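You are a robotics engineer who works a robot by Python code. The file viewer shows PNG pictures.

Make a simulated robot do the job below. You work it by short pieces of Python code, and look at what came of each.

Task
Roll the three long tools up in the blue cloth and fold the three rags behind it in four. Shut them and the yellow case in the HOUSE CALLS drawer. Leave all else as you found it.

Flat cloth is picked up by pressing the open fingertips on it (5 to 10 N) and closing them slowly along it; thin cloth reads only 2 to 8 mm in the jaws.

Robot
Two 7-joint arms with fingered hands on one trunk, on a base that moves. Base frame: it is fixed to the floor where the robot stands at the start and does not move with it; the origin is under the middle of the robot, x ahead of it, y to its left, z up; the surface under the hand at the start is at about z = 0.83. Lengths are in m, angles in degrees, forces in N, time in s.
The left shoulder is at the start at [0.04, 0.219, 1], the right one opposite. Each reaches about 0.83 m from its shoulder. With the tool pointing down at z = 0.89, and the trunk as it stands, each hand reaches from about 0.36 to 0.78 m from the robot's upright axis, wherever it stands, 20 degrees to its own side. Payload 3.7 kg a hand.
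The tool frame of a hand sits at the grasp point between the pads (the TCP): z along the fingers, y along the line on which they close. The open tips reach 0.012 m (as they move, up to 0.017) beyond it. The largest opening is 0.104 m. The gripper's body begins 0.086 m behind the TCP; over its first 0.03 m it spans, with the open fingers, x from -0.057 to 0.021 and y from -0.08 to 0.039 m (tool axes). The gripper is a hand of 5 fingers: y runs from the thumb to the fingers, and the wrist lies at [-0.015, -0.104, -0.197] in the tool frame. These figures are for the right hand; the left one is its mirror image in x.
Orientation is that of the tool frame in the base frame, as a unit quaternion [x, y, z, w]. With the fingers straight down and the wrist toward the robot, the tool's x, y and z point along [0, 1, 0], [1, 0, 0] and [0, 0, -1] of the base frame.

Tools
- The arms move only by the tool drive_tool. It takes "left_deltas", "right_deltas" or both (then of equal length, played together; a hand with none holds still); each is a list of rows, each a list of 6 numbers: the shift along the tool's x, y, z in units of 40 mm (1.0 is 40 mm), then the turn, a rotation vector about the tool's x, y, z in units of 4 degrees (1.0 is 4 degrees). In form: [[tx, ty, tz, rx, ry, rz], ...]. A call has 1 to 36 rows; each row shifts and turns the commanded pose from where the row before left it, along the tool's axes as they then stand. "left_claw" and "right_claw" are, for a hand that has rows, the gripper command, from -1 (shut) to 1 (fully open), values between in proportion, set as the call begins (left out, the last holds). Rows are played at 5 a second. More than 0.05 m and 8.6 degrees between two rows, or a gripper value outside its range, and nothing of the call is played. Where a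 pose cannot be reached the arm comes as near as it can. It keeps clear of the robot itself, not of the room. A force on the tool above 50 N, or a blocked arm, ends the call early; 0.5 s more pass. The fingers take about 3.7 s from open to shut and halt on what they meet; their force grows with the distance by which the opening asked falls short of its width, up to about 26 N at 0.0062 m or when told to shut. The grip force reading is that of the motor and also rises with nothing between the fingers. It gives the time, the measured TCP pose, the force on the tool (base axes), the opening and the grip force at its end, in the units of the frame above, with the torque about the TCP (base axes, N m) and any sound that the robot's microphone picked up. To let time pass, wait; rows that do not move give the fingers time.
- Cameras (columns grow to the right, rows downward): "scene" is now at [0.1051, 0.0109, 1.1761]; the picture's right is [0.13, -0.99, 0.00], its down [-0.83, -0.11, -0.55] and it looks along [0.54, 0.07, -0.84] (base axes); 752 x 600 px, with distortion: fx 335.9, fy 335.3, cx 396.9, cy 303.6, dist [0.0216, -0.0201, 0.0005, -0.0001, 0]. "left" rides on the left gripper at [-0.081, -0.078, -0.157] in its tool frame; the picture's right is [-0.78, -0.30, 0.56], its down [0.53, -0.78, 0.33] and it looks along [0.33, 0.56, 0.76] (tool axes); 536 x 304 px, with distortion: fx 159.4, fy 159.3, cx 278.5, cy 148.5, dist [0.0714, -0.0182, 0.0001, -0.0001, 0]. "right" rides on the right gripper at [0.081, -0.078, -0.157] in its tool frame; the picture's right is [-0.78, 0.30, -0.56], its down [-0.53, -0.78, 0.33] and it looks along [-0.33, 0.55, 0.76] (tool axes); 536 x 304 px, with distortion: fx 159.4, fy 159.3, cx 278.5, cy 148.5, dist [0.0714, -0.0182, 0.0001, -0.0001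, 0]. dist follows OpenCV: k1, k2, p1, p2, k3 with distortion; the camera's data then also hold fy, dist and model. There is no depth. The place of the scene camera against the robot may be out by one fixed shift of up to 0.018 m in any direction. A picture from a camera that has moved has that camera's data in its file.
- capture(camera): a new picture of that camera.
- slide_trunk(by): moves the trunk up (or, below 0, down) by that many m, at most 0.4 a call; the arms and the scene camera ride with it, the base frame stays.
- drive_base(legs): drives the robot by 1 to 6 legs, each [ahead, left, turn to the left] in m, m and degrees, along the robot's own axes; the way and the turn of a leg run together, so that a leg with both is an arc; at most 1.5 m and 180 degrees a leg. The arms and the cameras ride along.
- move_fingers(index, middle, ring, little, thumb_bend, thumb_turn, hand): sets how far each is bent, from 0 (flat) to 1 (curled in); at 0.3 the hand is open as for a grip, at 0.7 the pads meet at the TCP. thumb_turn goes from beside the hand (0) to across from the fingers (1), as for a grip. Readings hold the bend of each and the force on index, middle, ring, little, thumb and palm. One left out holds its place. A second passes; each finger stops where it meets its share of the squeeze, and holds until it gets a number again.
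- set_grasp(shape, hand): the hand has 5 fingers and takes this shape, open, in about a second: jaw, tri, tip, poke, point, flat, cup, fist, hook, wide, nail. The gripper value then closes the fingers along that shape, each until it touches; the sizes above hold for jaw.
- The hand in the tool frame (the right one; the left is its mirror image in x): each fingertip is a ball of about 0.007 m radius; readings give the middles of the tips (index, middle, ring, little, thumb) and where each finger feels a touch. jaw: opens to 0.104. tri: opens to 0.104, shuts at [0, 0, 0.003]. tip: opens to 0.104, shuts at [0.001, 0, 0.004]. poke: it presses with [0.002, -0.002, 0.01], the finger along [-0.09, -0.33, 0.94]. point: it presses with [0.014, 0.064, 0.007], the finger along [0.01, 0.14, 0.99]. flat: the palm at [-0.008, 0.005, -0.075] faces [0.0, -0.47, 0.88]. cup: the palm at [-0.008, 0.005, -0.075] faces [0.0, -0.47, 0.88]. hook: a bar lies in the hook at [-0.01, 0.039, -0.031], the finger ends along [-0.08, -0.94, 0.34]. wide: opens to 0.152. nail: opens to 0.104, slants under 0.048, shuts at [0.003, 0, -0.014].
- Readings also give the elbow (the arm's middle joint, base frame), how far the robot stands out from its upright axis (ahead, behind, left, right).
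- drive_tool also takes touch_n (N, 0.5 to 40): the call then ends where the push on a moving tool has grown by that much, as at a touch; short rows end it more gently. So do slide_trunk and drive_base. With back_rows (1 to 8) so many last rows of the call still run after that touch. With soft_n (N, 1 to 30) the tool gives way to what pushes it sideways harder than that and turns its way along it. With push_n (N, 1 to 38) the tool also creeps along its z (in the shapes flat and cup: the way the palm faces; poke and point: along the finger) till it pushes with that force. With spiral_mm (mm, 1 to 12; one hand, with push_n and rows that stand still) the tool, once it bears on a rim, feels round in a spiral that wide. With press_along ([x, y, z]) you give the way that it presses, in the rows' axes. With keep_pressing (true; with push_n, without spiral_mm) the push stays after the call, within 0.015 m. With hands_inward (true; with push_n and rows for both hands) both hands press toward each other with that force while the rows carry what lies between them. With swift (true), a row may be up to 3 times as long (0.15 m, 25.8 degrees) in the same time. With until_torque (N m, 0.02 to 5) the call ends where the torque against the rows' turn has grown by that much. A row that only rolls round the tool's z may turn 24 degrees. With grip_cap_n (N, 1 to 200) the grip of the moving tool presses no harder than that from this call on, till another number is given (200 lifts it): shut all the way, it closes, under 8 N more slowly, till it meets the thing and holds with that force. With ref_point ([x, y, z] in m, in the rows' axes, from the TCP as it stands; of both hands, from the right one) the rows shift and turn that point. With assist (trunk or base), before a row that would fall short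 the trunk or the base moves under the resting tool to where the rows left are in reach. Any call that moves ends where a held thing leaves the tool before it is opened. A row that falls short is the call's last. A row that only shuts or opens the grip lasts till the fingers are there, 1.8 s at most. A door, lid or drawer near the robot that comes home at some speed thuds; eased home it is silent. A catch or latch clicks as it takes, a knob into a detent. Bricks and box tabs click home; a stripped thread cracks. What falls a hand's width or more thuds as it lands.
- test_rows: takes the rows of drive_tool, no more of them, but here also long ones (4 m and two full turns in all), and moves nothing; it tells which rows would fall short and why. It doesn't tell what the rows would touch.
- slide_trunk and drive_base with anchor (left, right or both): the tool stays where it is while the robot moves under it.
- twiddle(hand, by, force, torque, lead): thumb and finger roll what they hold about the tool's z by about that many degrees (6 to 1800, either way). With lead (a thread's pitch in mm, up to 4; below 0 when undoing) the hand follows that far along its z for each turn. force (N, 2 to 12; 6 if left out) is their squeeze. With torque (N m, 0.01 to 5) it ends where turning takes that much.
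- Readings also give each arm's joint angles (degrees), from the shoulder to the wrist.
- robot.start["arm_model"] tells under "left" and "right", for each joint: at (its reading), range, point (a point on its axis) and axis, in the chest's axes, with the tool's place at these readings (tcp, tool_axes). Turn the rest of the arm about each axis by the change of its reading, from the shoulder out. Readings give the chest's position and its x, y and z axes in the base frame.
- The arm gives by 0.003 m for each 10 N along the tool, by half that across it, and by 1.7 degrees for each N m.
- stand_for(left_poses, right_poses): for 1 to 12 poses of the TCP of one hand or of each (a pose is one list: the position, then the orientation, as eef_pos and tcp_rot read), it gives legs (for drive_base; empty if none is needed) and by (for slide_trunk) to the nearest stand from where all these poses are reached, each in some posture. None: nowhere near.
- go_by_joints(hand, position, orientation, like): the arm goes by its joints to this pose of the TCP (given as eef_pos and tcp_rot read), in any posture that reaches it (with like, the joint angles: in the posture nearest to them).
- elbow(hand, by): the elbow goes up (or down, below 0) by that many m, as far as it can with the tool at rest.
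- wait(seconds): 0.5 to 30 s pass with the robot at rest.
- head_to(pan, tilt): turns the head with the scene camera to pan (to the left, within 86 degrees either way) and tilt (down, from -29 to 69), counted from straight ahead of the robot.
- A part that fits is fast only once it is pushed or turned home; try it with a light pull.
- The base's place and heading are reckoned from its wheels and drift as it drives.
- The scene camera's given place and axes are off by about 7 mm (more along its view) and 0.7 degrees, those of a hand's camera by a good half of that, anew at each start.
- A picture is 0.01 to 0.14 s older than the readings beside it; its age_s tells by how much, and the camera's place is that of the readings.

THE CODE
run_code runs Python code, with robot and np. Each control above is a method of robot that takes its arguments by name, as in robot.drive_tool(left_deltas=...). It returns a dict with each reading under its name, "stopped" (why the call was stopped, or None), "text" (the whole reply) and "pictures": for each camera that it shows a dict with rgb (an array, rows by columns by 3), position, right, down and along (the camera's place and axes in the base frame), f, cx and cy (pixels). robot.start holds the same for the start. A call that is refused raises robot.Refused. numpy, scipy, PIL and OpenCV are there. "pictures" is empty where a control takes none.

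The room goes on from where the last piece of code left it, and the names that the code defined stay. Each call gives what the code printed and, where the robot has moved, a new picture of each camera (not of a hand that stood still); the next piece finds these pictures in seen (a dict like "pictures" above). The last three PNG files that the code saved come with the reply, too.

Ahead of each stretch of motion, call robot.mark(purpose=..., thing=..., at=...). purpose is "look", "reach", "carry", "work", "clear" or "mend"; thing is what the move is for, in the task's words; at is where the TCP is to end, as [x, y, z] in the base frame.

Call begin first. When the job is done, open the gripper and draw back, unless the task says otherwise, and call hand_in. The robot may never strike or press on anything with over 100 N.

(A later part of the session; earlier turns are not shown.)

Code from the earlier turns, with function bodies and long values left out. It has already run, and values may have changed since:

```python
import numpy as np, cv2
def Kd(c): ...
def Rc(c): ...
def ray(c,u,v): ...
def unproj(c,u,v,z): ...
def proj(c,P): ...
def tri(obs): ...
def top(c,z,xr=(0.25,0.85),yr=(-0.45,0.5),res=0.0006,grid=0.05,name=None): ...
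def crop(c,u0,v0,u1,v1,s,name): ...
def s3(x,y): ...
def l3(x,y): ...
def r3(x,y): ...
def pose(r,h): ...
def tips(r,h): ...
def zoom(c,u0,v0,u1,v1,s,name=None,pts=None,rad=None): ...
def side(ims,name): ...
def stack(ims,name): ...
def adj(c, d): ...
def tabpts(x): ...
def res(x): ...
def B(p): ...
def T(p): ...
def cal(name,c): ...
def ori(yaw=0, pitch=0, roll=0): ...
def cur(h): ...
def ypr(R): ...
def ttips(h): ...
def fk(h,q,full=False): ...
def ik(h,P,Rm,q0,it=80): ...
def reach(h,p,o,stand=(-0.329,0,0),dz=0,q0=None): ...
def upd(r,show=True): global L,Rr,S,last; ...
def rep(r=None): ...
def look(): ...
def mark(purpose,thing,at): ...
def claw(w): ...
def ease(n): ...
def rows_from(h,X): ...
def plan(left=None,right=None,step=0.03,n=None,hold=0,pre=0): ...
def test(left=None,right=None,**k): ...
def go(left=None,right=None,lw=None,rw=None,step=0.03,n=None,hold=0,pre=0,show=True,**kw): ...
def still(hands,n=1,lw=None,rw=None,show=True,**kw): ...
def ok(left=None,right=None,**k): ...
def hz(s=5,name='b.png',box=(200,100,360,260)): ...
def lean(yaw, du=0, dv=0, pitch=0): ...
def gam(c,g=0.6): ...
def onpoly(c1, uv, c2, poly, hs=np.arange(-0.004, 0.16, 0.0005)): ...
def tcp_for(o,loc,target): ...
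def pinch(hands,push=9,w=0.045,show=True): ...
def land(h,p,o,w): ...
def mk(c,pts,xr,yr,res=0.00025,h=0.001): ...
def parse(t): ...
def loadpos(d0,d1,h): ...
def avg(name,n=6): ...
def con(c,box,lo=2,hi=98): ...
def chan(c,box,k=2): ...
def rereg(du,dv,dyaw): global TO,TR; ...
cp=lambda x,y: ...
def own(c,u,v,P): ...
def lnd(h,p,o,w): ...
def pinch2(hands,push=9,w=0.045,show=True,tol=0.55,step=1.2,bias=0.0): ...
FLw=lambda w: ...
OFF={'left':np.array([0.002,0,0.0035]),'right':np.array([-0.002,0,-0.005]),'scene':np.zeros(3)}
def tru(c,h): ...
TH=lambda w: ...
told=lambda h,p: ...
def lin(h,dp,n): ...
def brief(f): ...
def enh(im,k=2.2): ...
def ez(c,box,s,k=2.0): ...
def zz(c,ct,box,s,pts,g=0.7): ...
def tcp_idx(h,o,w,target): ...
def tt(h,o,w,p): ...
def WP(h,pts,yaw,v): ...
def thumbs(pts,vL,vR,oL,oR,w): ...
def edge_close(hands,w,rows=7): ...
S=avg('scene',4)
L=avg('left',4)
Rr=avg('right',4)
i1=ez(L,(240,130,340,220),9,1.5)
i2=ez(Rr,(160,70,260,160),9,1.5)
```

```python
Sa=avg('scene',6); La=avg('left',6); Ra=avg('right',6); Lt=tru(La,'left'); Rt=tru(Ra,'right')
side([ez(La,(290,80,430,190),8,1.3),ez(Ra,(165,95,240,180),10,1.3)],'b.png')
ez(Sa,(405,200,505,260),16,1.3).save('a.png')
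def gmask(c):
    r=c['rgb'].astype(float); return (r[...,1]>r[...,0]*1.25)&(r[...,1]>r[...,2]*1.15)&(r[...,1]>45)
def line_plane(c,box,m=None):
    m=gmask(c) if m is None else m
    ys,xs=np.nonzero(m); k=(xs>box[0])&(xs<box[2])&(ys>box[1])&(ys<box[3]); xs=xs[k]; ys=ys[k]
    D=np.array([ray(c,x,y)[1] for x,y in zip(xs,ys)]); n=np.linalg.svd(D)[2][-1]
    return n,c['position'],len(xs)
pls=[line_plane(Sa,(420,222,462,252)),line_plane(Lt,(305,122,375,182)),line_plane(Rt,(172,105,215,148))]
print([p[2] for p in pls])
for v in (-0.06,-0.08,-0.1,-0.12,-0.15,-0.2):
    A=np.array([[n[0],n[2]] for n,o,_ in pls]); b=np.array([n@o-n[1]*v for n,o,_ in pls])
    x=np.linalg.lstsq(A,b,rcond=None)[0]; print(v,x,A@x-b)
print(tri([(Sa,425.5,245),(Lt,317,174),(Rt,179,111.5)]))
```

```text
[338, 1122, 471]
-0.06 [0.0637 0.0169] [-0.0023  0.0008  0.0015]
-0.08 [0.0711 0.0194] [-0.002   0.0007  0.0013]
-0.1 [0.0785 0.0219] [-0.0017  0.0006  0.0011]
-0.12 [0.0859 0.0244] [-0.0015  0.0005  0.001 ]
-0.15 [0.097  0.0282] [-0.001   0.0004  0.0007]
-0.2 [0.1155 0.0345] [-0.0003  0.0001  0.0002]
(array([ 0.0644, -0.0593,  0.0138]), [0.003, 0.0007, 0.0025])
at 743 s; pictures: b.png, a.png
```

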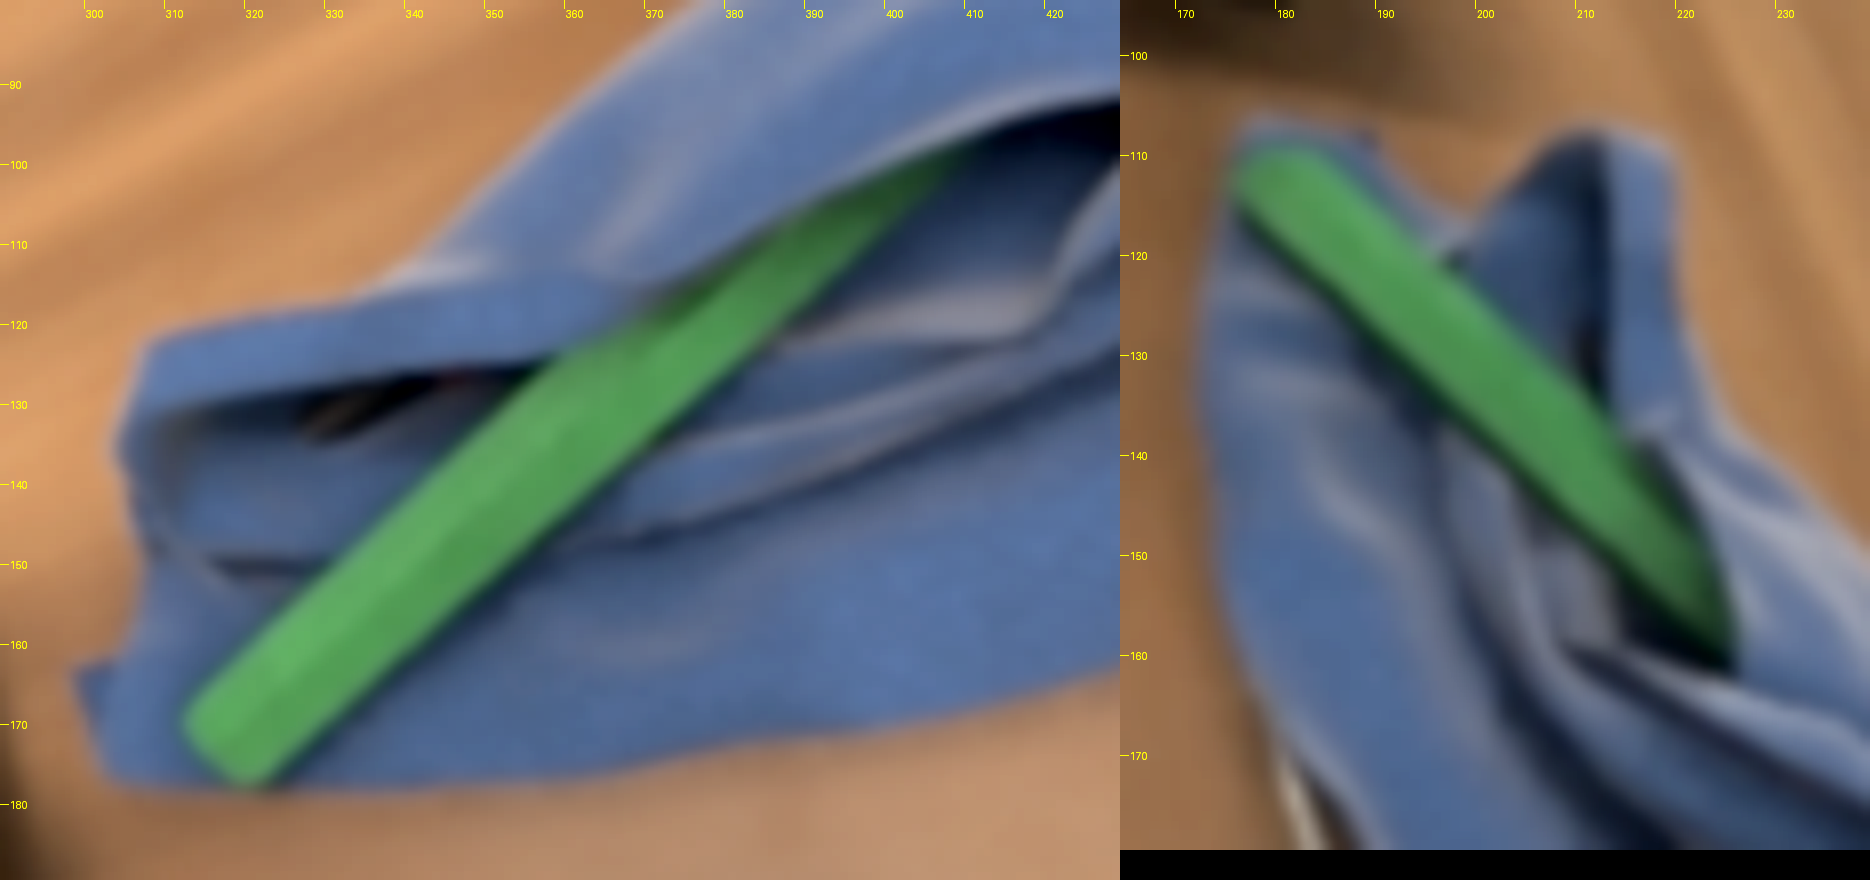

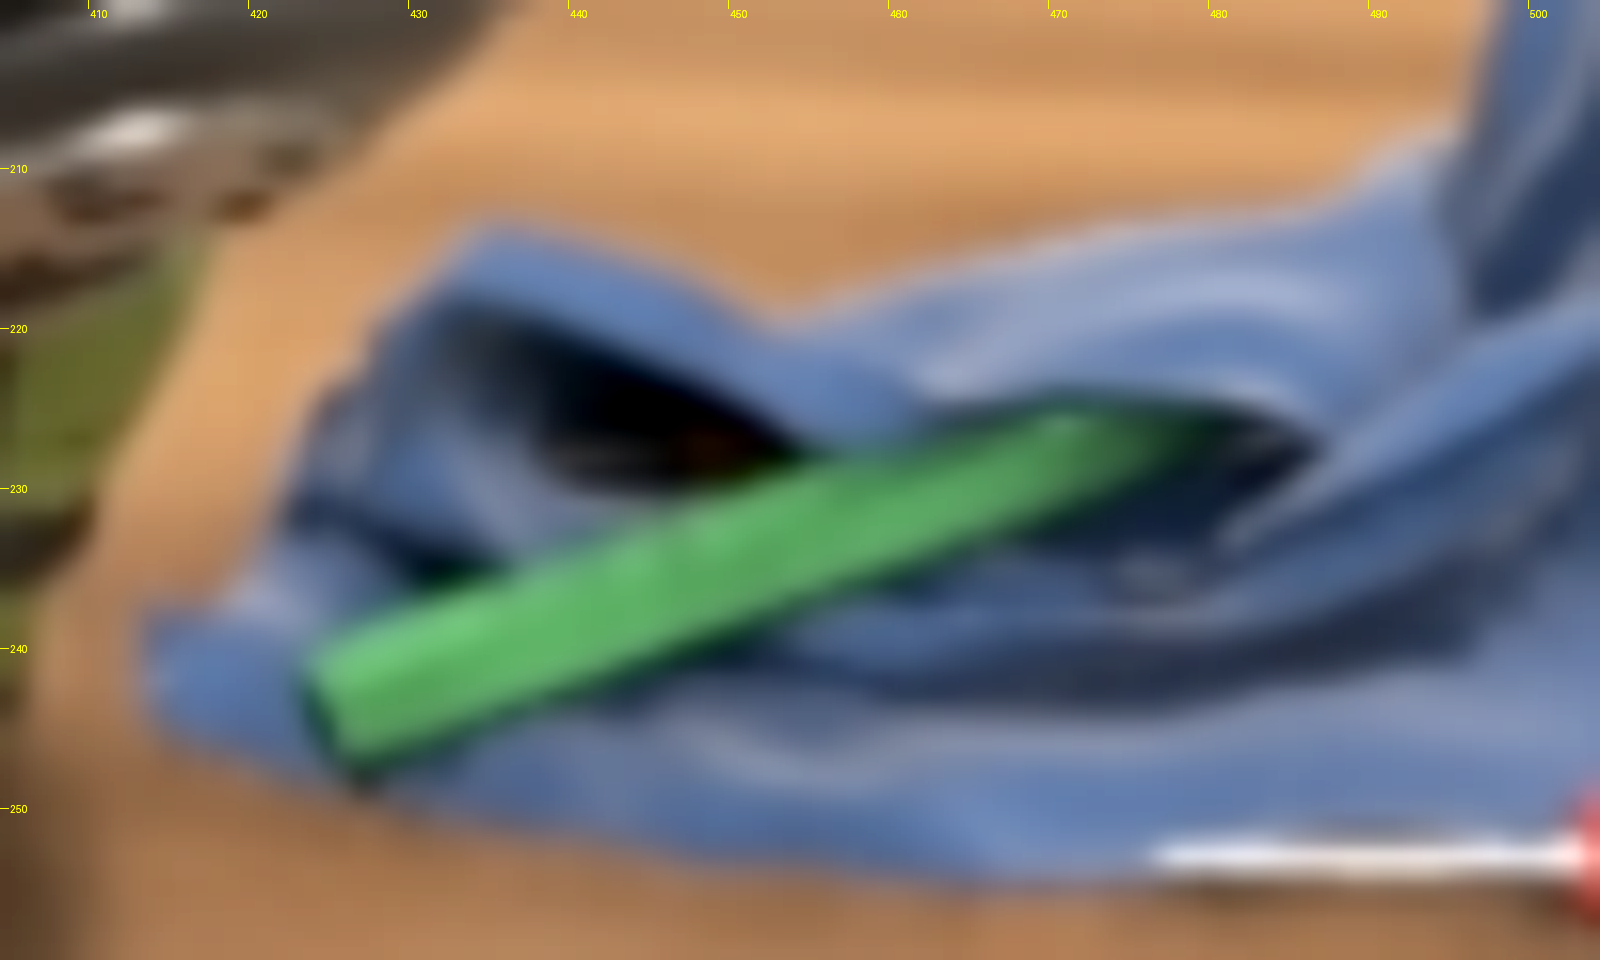

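```python
n_,o_,_=pls[1]
def on_left_plane(v,h): return (n_@o_-n_[1]*v-n_[2]*h)/n_[0]
print([round(on_left_plane(-0.081,h),4) for h in (0.01,0.013,0.016)])
u0=on_left_plane(-0.081,0.013)
mark('mend','green tool',told('left',(u0,-0.081,0.0145)))
wl=[((0.070,-0.035,0.032),(14,2,0)),(told('left',(u0,-0.075,0.036)),(19,2,0)),(told('left',(u0+0.0005,-0.081,0.026)),(20,2,0)),(told('left',(u0+0.0005,-0.081,0.0148)),(20,2,0))]
if ok(left=wl): go(left=wl,lw=0.022,step=0.015,touch_n=5)
look()
print((ttips('left')+OFF['left'])[[0,4]])
side([ez(L,(240,130,340,220),9,1.5),ez(Rr,(160,70,260,160),9,1.5)],'a.png')
```

```text
[np.float64(0.0773), np.float64(0.0757), np.float64(0.0741)]
 t747.6 L [ 0.0738 -0.0814  0.0111] [19.7  1.9  0.1] F [-0.3  1.1  0.3] w 0.0227 g 0.0 ff [0.0, 0.1, 0.0, 0.0, 0.0, 0.0] q [ 80  -4 -87  74  41 -96  95]
 t747.6 R [ 0.1205 -0.2154  0.0758] [48.1 25.1 -0.1] F [-0.1 -0.5  0.2] w 0.0 g 25.6 ff [0.1, 0.1, 0.0, 0.0, 0.0, 0.1] q [ 58  54 -52  89  99 -44 -31]
   left joints allow a turn about the tool's z of : [140.0, -40.0]
[[ 0.0923 -0.075   0.0104]
 [ 0.0576 -0.0884  0.0109]]
at 748 s; pictures: scene, left, a.png
```

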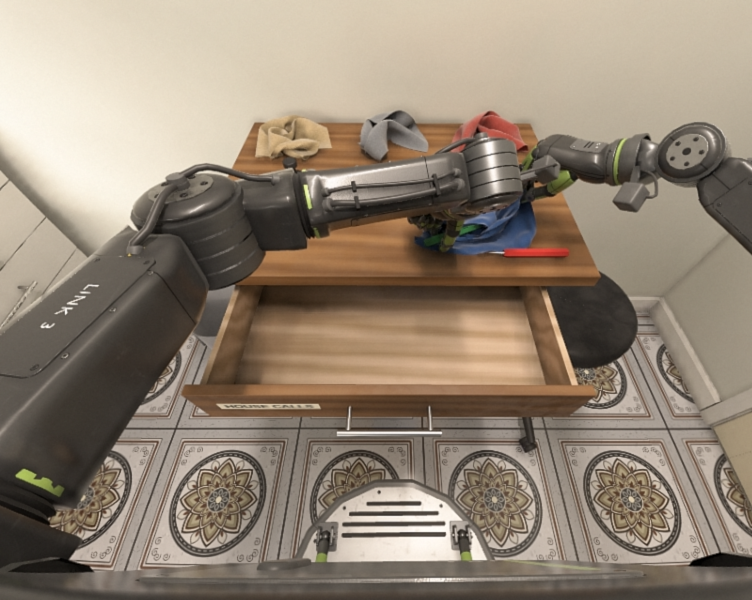

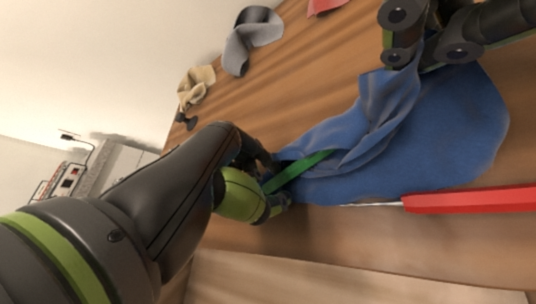

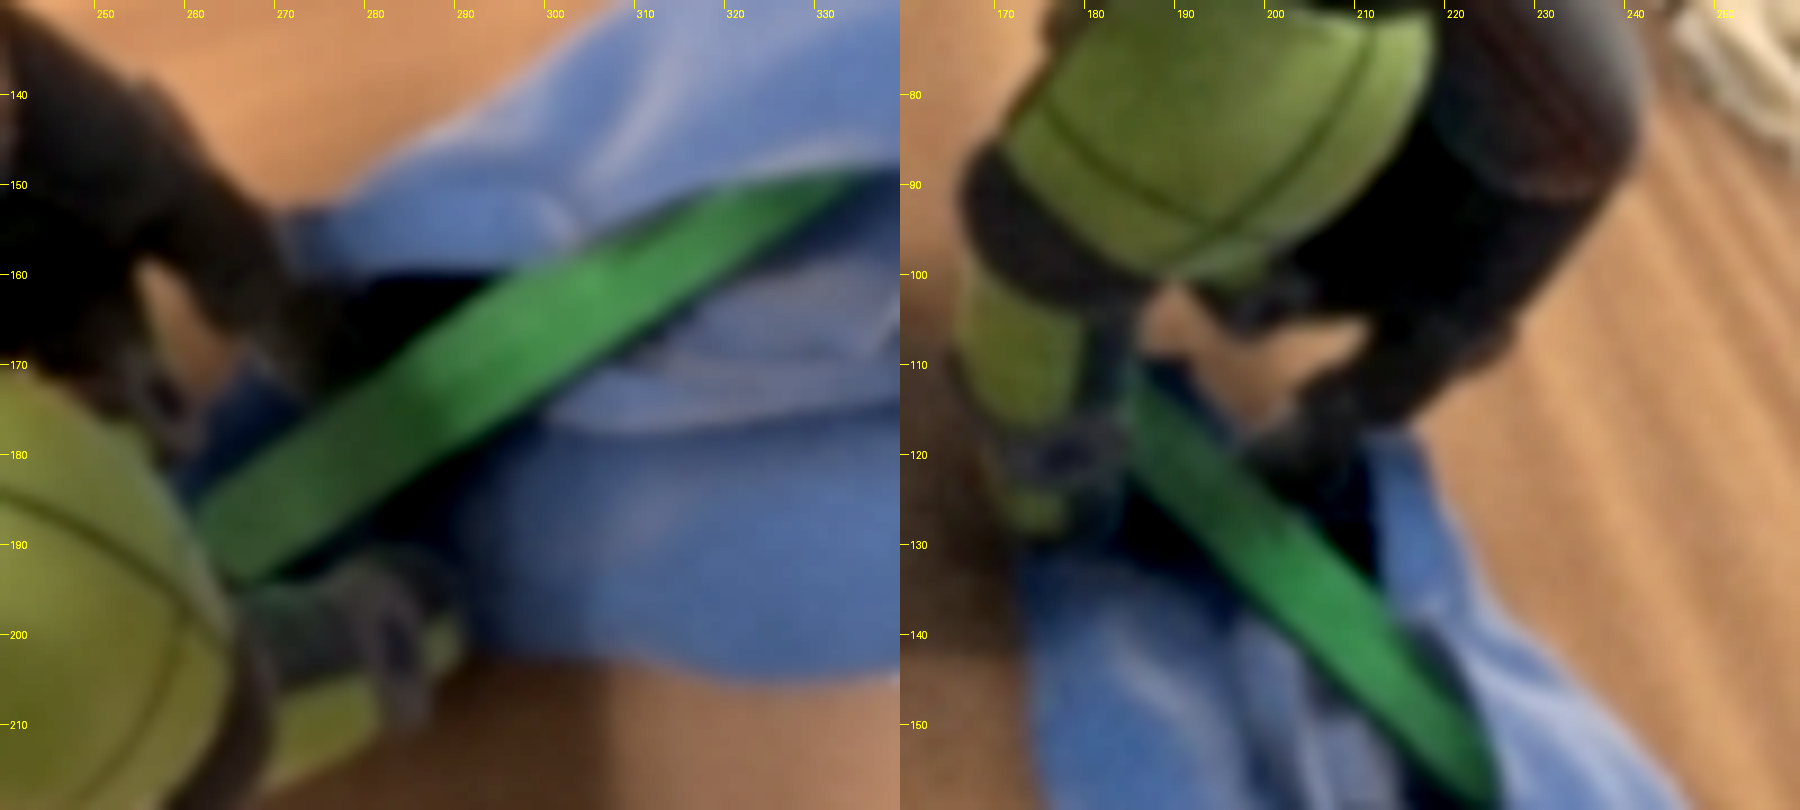

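```python
p2=line_plane(tru(L,'left'),(286,150,312,180)); 
for v in (-0.06,-0.081,-0.1):
    PL=[pls[1],p2,pls[0],pls[2]]
    A=np.array([[n[0],n[2]] for n,o,_ in PL]); b=np.array([n@o-n[1]*v for n,o,_ in PL])
    x=np.linalg.lstsq(A,b,rcond=None)[0]; print(v,x,A@x-b)
go(left=[((0.0738,-0.0814,0.0125),(20,2,0))],n=1,hold=7,lw=0.0,grip_cap_n=20)
look()
print((ttips('left')+OFF['left'])[[0,4]])
side([ez(L,(240,130,340,220),9,1.5),ez(Rr,(160,70,260,160),9,1.5)],'a.png')
```

```text
-0.06 [0.0653 0.0156] [ 0.      0.001  -0.0026  0.0015]
-0.081 [0.0728 0.0184] [ 0.0001  0.0009 -0.0022  0.0013]
-0.1 [0.0796 0.021 ] [ 0.0001  0.0007 -0.0019  0.0012]
 t749.6 L [ 0.074  -0.0813  0.0126] [20.2  1.9  0.1] F [0.  0.9 0.8] w 0.0062 g 20.3 ff [18.6, 0.1, 0.1, 0.0, 19.0, 0.0] q [ 81  -4 -86  74  41 -96  95]
 t749.6 R [ 0.1206 -0.2154  0.0757] [48.1 25.1 -0.1] F [-0.2 -0.3  0.2] w 0.0 g 25.9 ff [0.0, 0.0, 0.0, 0.0, 0.1, 0.0] q [ 58  54 -52  89  99 -44 -31]
   left_mean force : [0.13, 0.82, 0.65]
   left_touch : [[-0.0011, 0.0075, 0.0048], None, None, None, [0.0009, -0.0057, 0.004]]
   right_mean force : [-0.25, -0.35, 0.16]
   left joints allow a turn about the tool's z of : [140.0, -40.0]
[[ 0.0867 -0.0791  0.0121]
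 [ 0.0649 -0.0831  0.0132]]
at 750 s; pictures: scene, left, a.png
```

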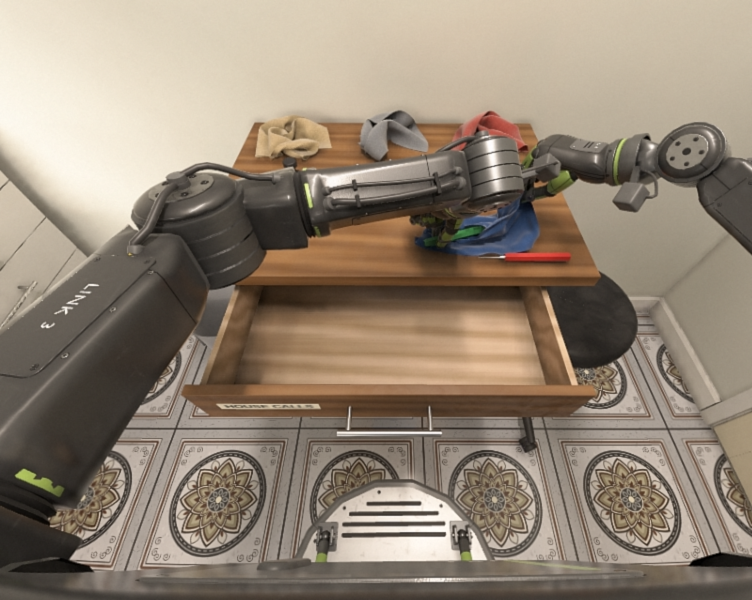

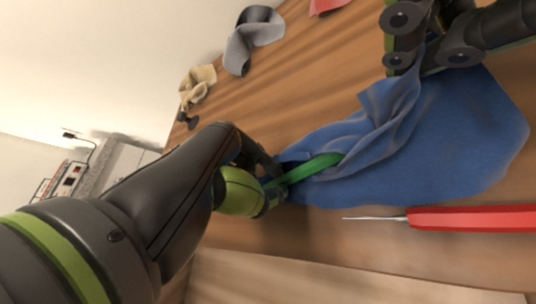

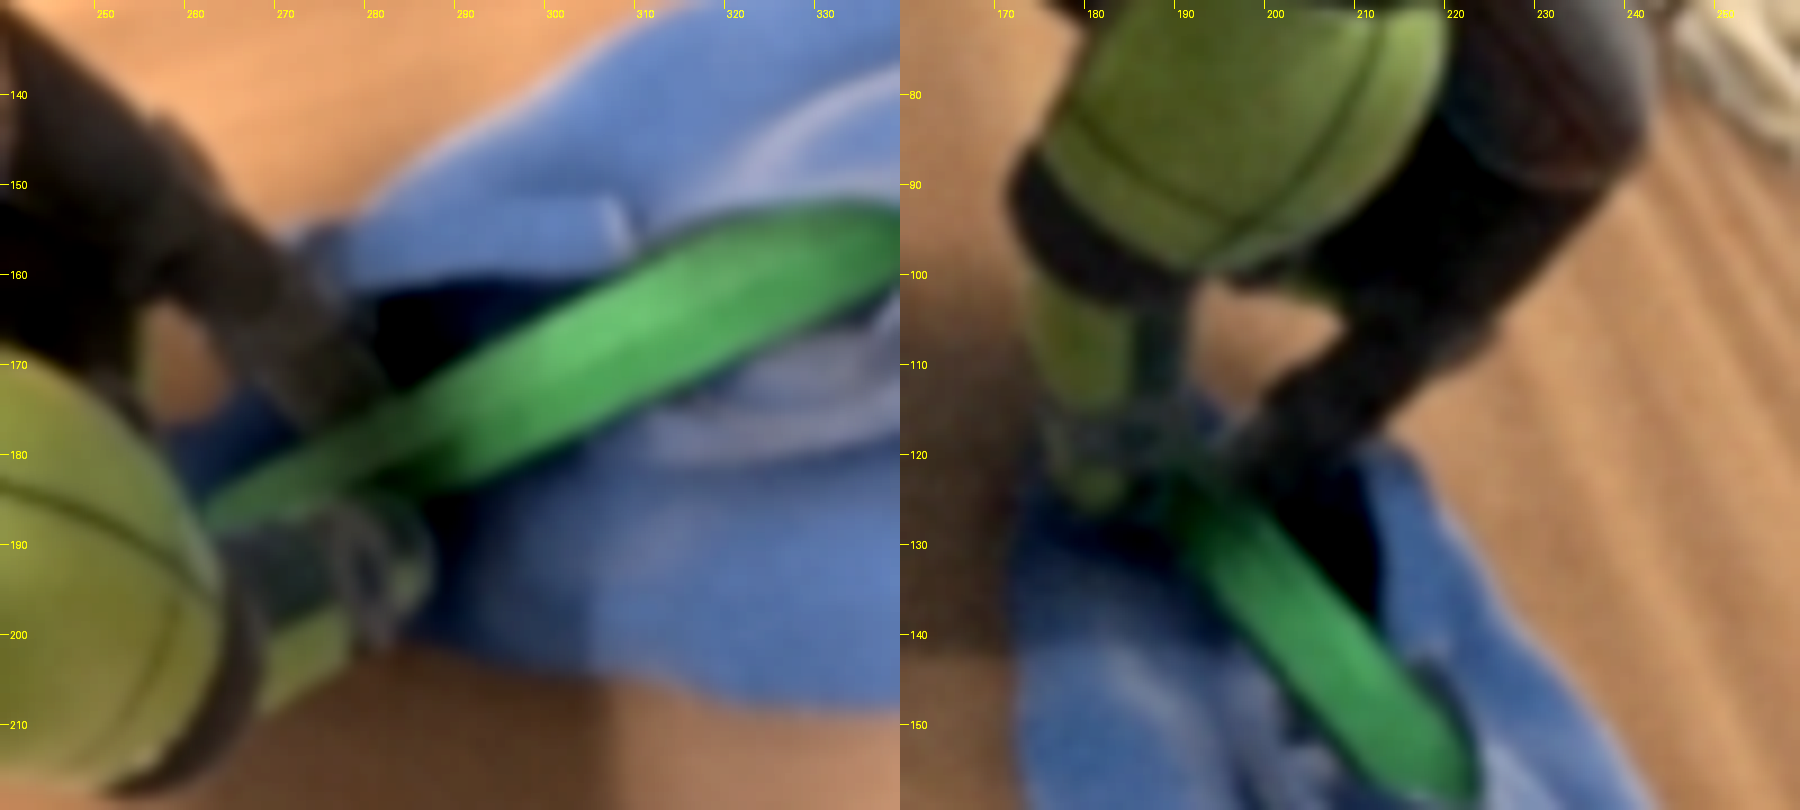

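```python
mark('mend','green tool',(0.07,-0.04,0.018))
r=go(left=[((0.072,-0.05,0.016),(18,2,0))],right=[((0.140,-0.222,0.066),(48,25,0))],step=0.006,touch_n=7,hold=2)
look()
ez(S,(380,170,580,270),9,1.3).save('a.png')
side([ez(L,(240,10,536,230),3,1.3),ez(Rr,(140,60,330,260),4,1.3)],'b.png')
```

```text
t752.4 L [ 0.0725 -0.0507  0.016 ] [18.2  2.1 -0.2] F [ 0.1 -0.1  0.1] w 0.0062 g 20.1 ff [18.5, 0.1, 0.0, 0.0, 18.6, 0.0] q [ 81   3 -87  82  42 -95  95]
 t752.4 R [ 0.14   -0.2223  0.0664] [48.2 25.2 -0.1] F [-0.8  0.7 -0.4] w 0.0 g 26.7 ff [0.1, 0.1, 0.0, 0.0, 0.0, 0.0] q [ 58  51 -51  82 101 -46 -37]
   left_mean force : [0.15, -0.07, 0.19]
   left_touch : [[-0.0007, 0.0078, 0.0048], None, None, None, [0.0013, -0.0069, 0.0038]]
   right_mean force : [-0.74, 0.85, -0.29]
   left joints allow a turn about the tool's z of : [150.0, -60.0]
   right joints allow a turn about the tool's z of : [220.0, -80.0]
at 753 s; pictures: scene, right, left, a.png, b.png
```

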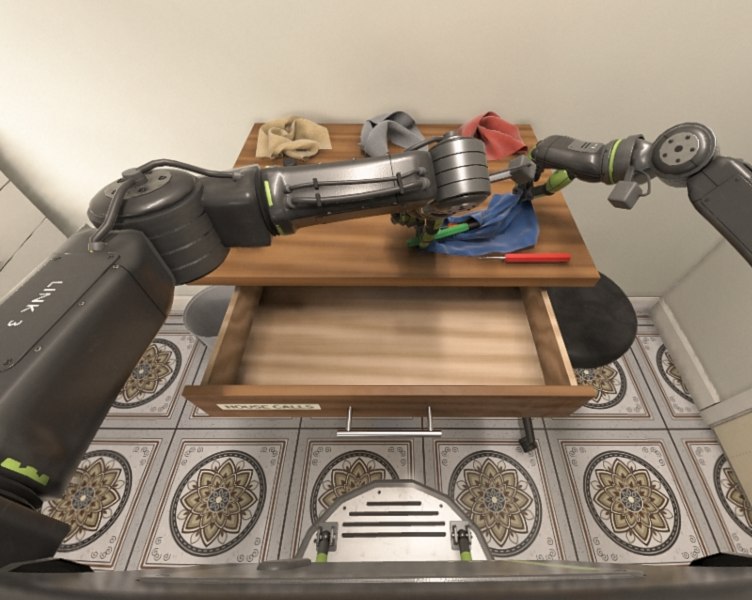

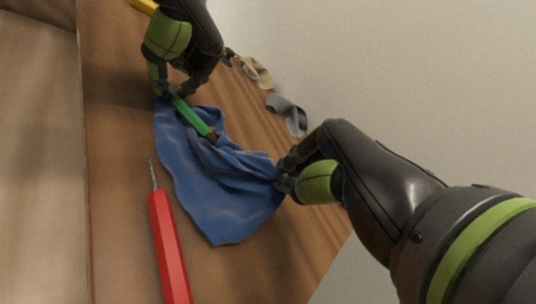

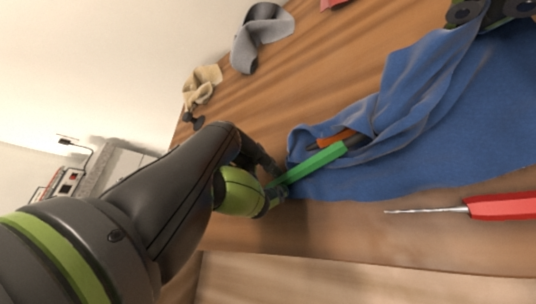

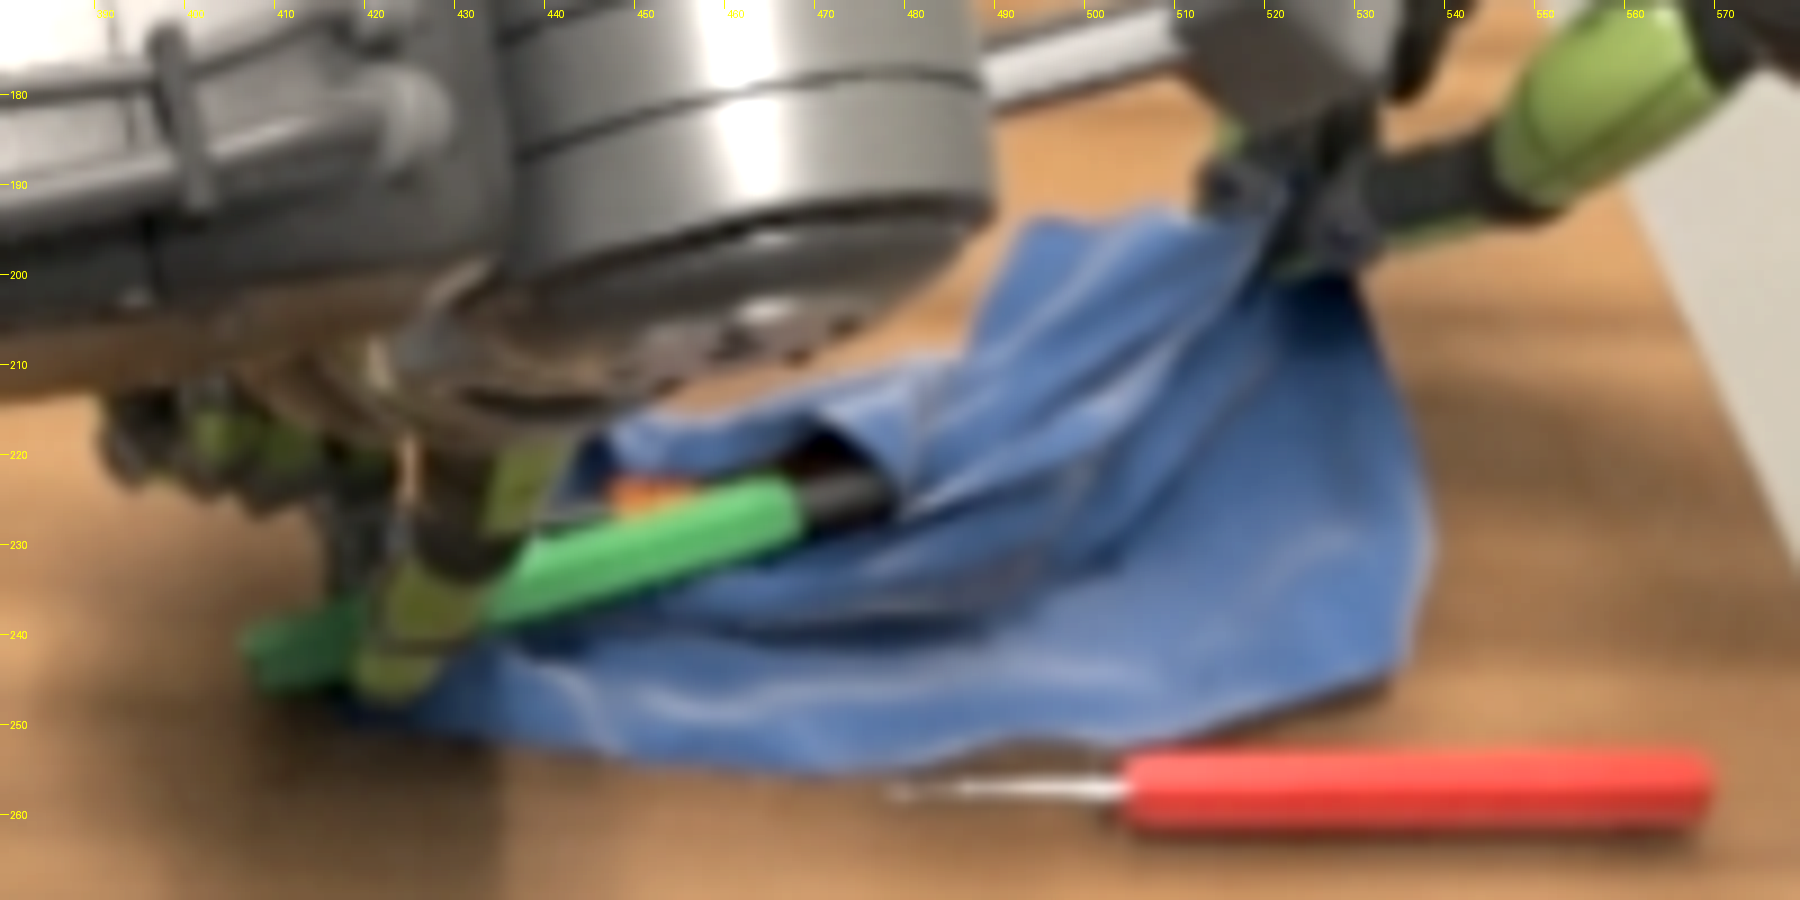

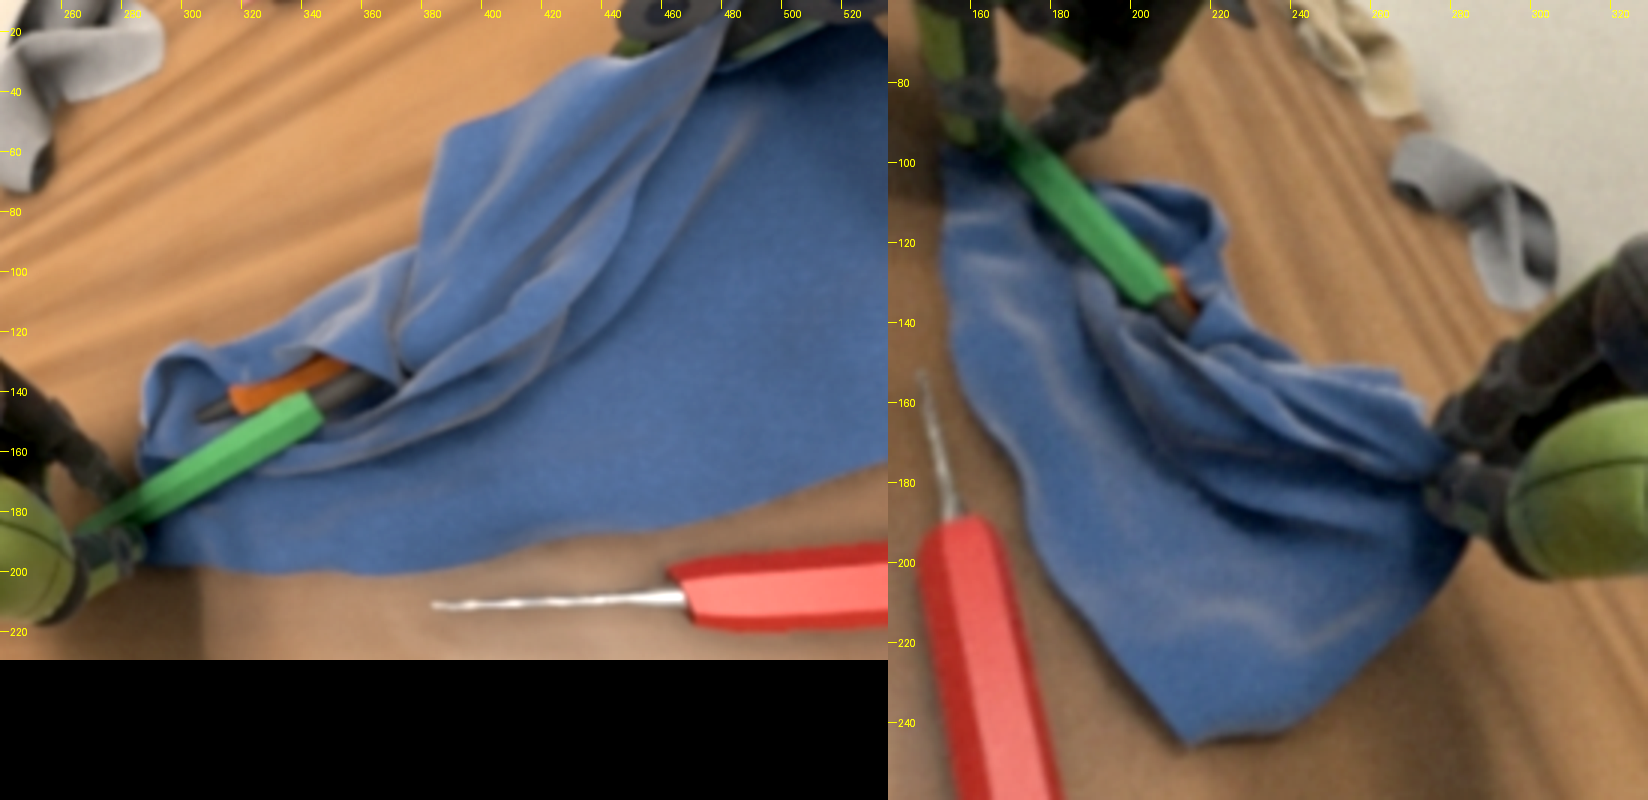

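```python
r=go(left=[((0.064,-0.018,0.016),(18,2,0))],right=[((0.148,-0.225,0.062),(48,25,0))],step=0.005,touch_n=7,hold=2)
look()
ez(S,(380,170,580,270),9,1.3).save('a.png')
side([ez(L,(240,10,536,230),3,1.3),ez(Rr,(140,60,330,260),4,1.3)],'b.png')
```

```text
STOPPED: stopped in row 7 (left hand): the force on the tool changed by as much as was asked; the commanded pose now lies on the row's line, as far along as the tool got
 t757.5 L [ 0.0681 -0.0351  0.017 ] [18.   2.2 -0.7] F [ 0.8 -1.5  0.8] w 0.0065 g 19.9 ff [19.2, 0.0, 0.1, 0.1, 19.3, 0.1] q [ 81   6 -86  86  41 -96  95]
 t757.5 R [ 0.1435 -0.2205  0.0625] [48.1 24.9  0.3] F [-1.   2.3 -0.6] w 0.0 g 25.6 ff [0.1, 0.1, 0.0, 0.0, 0.0, 0.1] q [ 59  50 -51  81 101 -46 -37]
   left_touch : [[-0.0009, 0.0079, 0.0045], None, None, None, [0.0009, -0.0058, 0.0044]]
   left joints allow a turn about the tool's z of : [150.0, -70.0]
   right joints allow a turn about the tool's z of : [210.0, -80.0]
   stopped in row 7 (left hand) : the force on the tool changed by as much as was asked; the commanded pose now lies on the row's line, as far along as the tool got
at 758 s; pictures: scene, right, left, a.png, b.png
```

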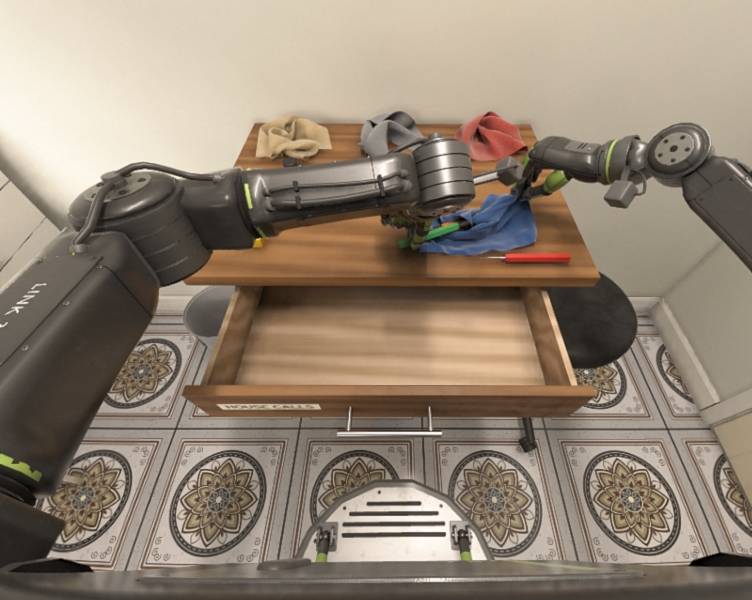

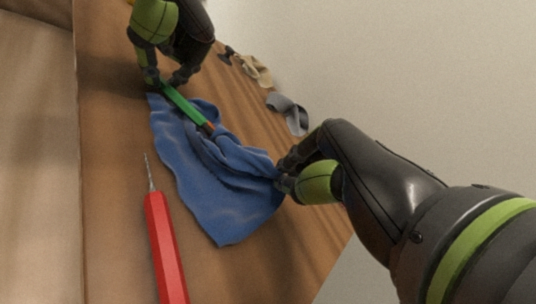

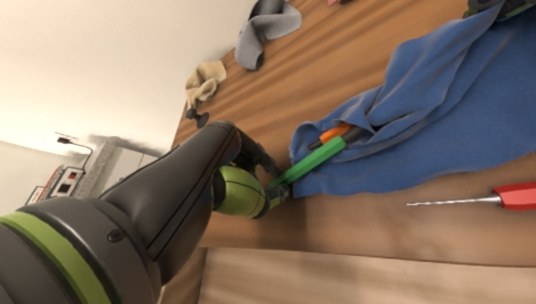

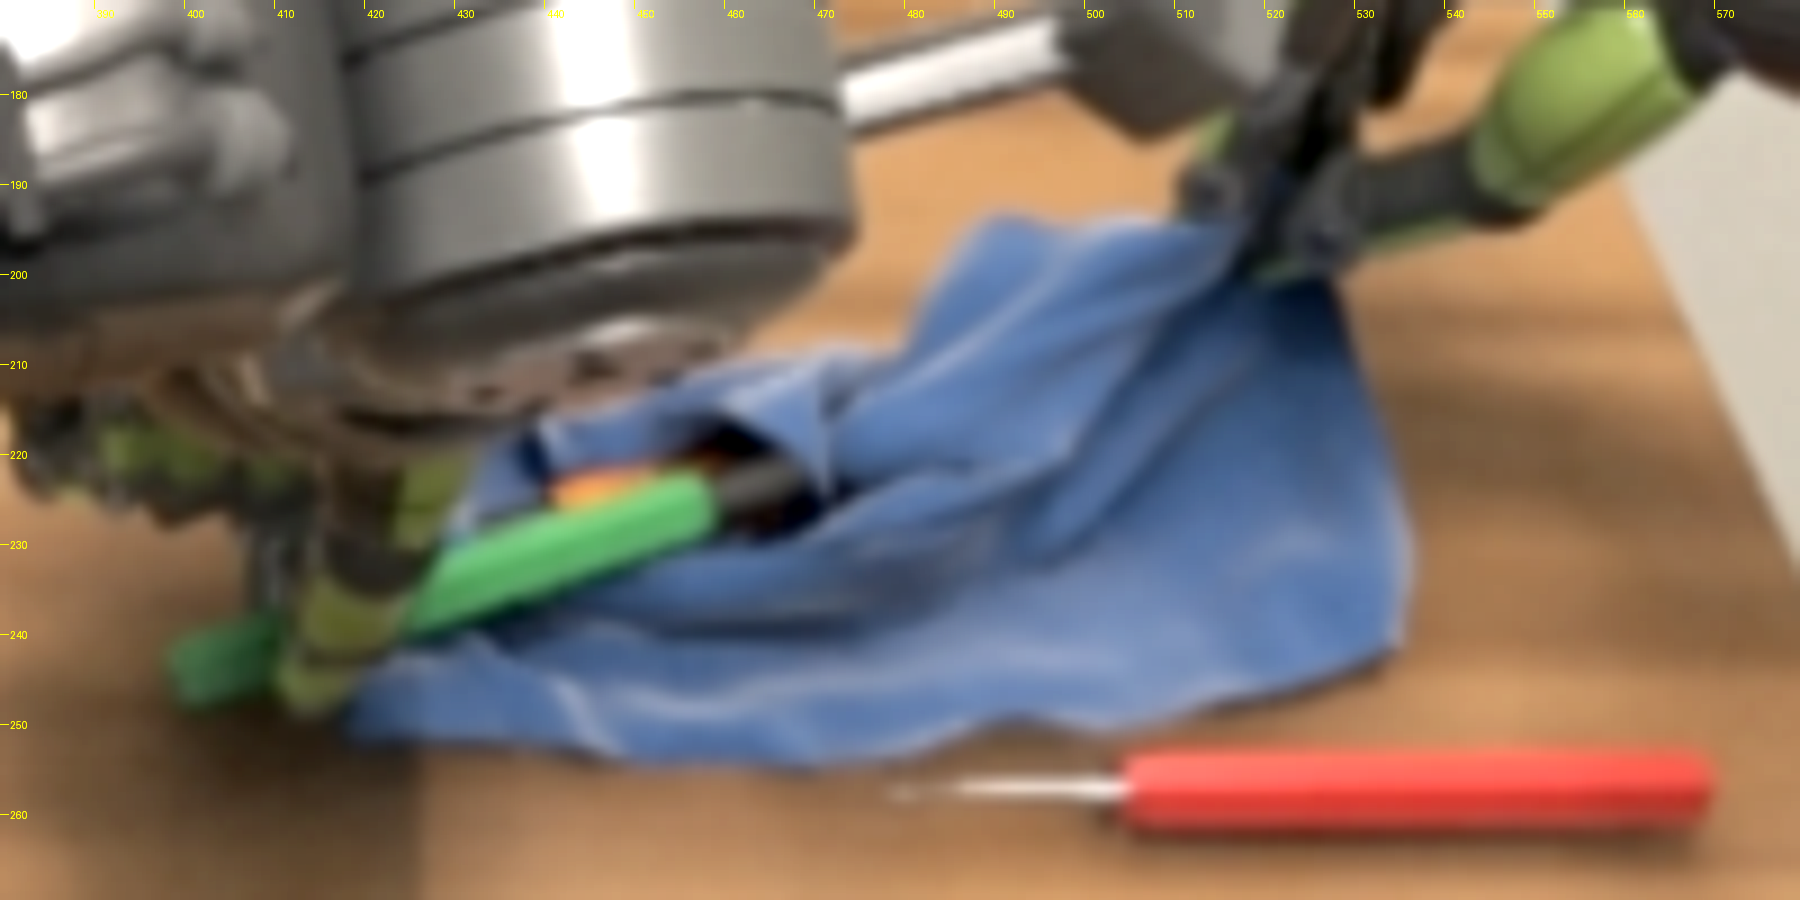

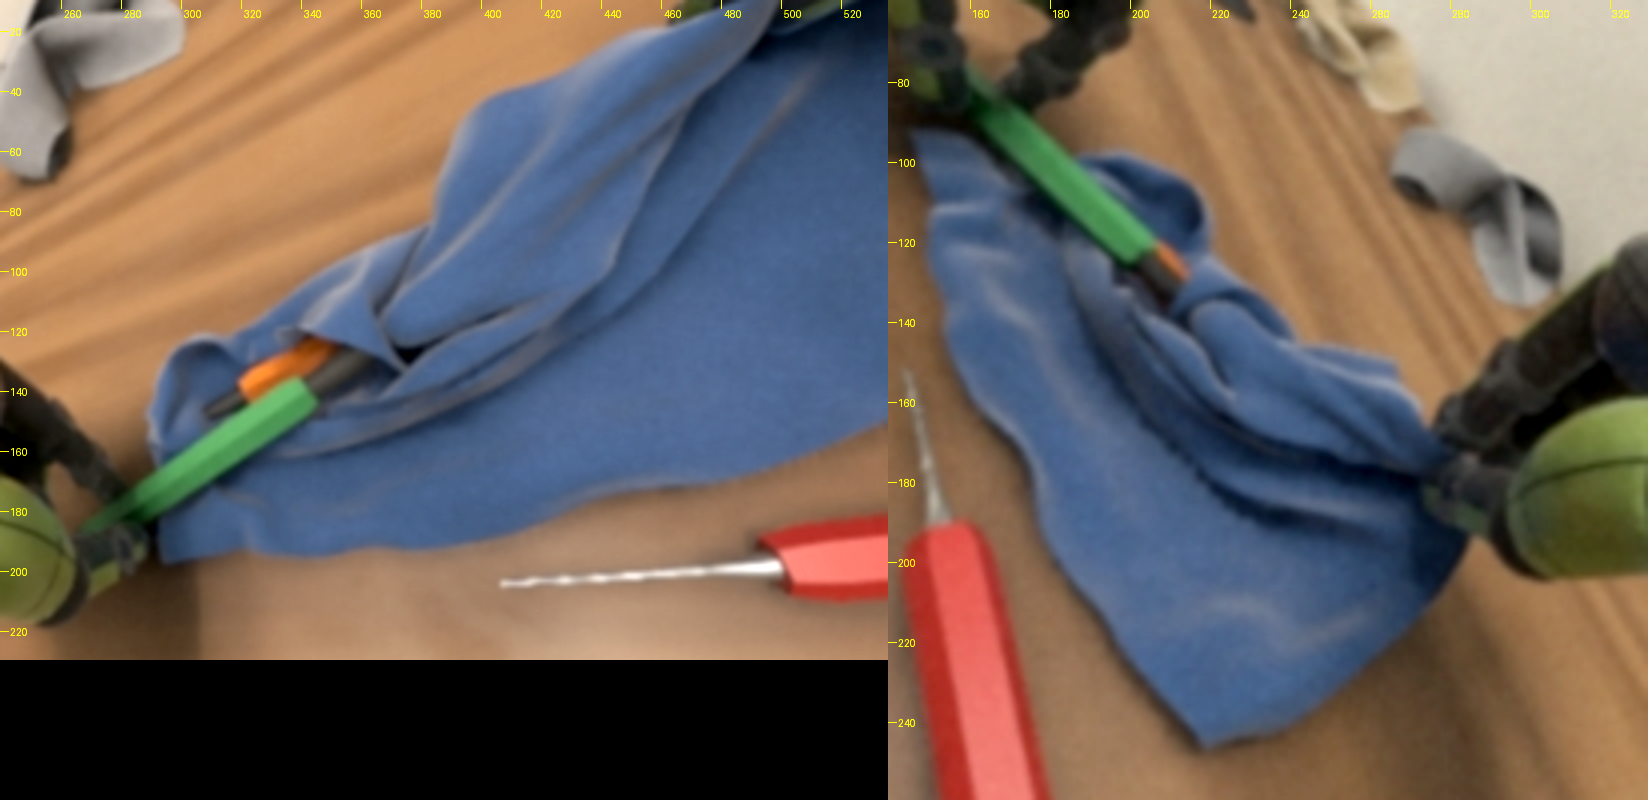

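```python
r=go(left=[((0.115,-0.030,0.022),(18,2,0))],right=[((0.190,-0.215,0.062),(48,25,0))],step=0.015)
r=go(left=[((0.106,-0.005,0.020),(18,2,0))],step=0.004,touch_n=11,hold=2)
look()
ez(S,(380,150,580,250),9,1.3).save('a.png')
side([ez(L,(240,10,536,230),3,1.3),ez(Rr,(140,60,330,260),4,1.3)],'b.png')
```

```text
t760.4 L [ 0.1148 -0.0291  0.0206] [17.9  1.9  0.6] F [-0.3  0.9 -0.1] w 0.0057 g 19.8 ff [18.8, 0.1, 0.0, 0.0, 19.4, 0.0] q [ 82   4 -85  74  42 -90  87]
 t760.4 R [ 0.1898 -0.215   0.0621] [48.2 25.3  0.2] F [-0.3 -0.4  0.1] w 0.0 g 26.3 ff [0.0, 0.0, 0.1, 0.0, 0.0, 0.0] q [ 63  42 -50  67 102 -49 -44]
   left_touch : [[0.0001, 0.0074, 0.0046], None, None, None, [0.0022, -0.0067, 0.0037]]
   left joints allow a turn about the tool's z of : [120.0, -50.0]
   right joints allow a turn about the tool's z of : [170.0, -40.0]
 t763.0 L [ 0.1062 -0.0047  0.0204] [17.9  1.8  0. ] F [-0.1  0.8  0.1] w 0.0057 g 20.4 ff [18.5, 0.1, 0.0, 0.1, 18.9, 0.0] q [ 82   9 -86  81  42 -91  89]
 t763.0 R [ 0.1897 -0.2151  0.0622] [48.2 25.3  0.2] F [-0.3 -0.2  0.2] w 0.0 g 26.3 ff [0.0, 0.0, 0.0, 0.0, 0.1, 0.0] q [ 63  42 -50  67 102 -49 -44]
   left_mean force : [-0.03, 0.8, 0.0]
   left_touch : [[-0.0011, 0.0068, 0.006], None, None, None, [-0.0006, -0.0076, 0.0053]]
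   right_mean force : [-0.18, -0.23, 0.24]
   left joints allow a turn about the tool's z of : [130.0, -70.0]
at 763 s; pictures: scene, right, left, a.png, b.png
```

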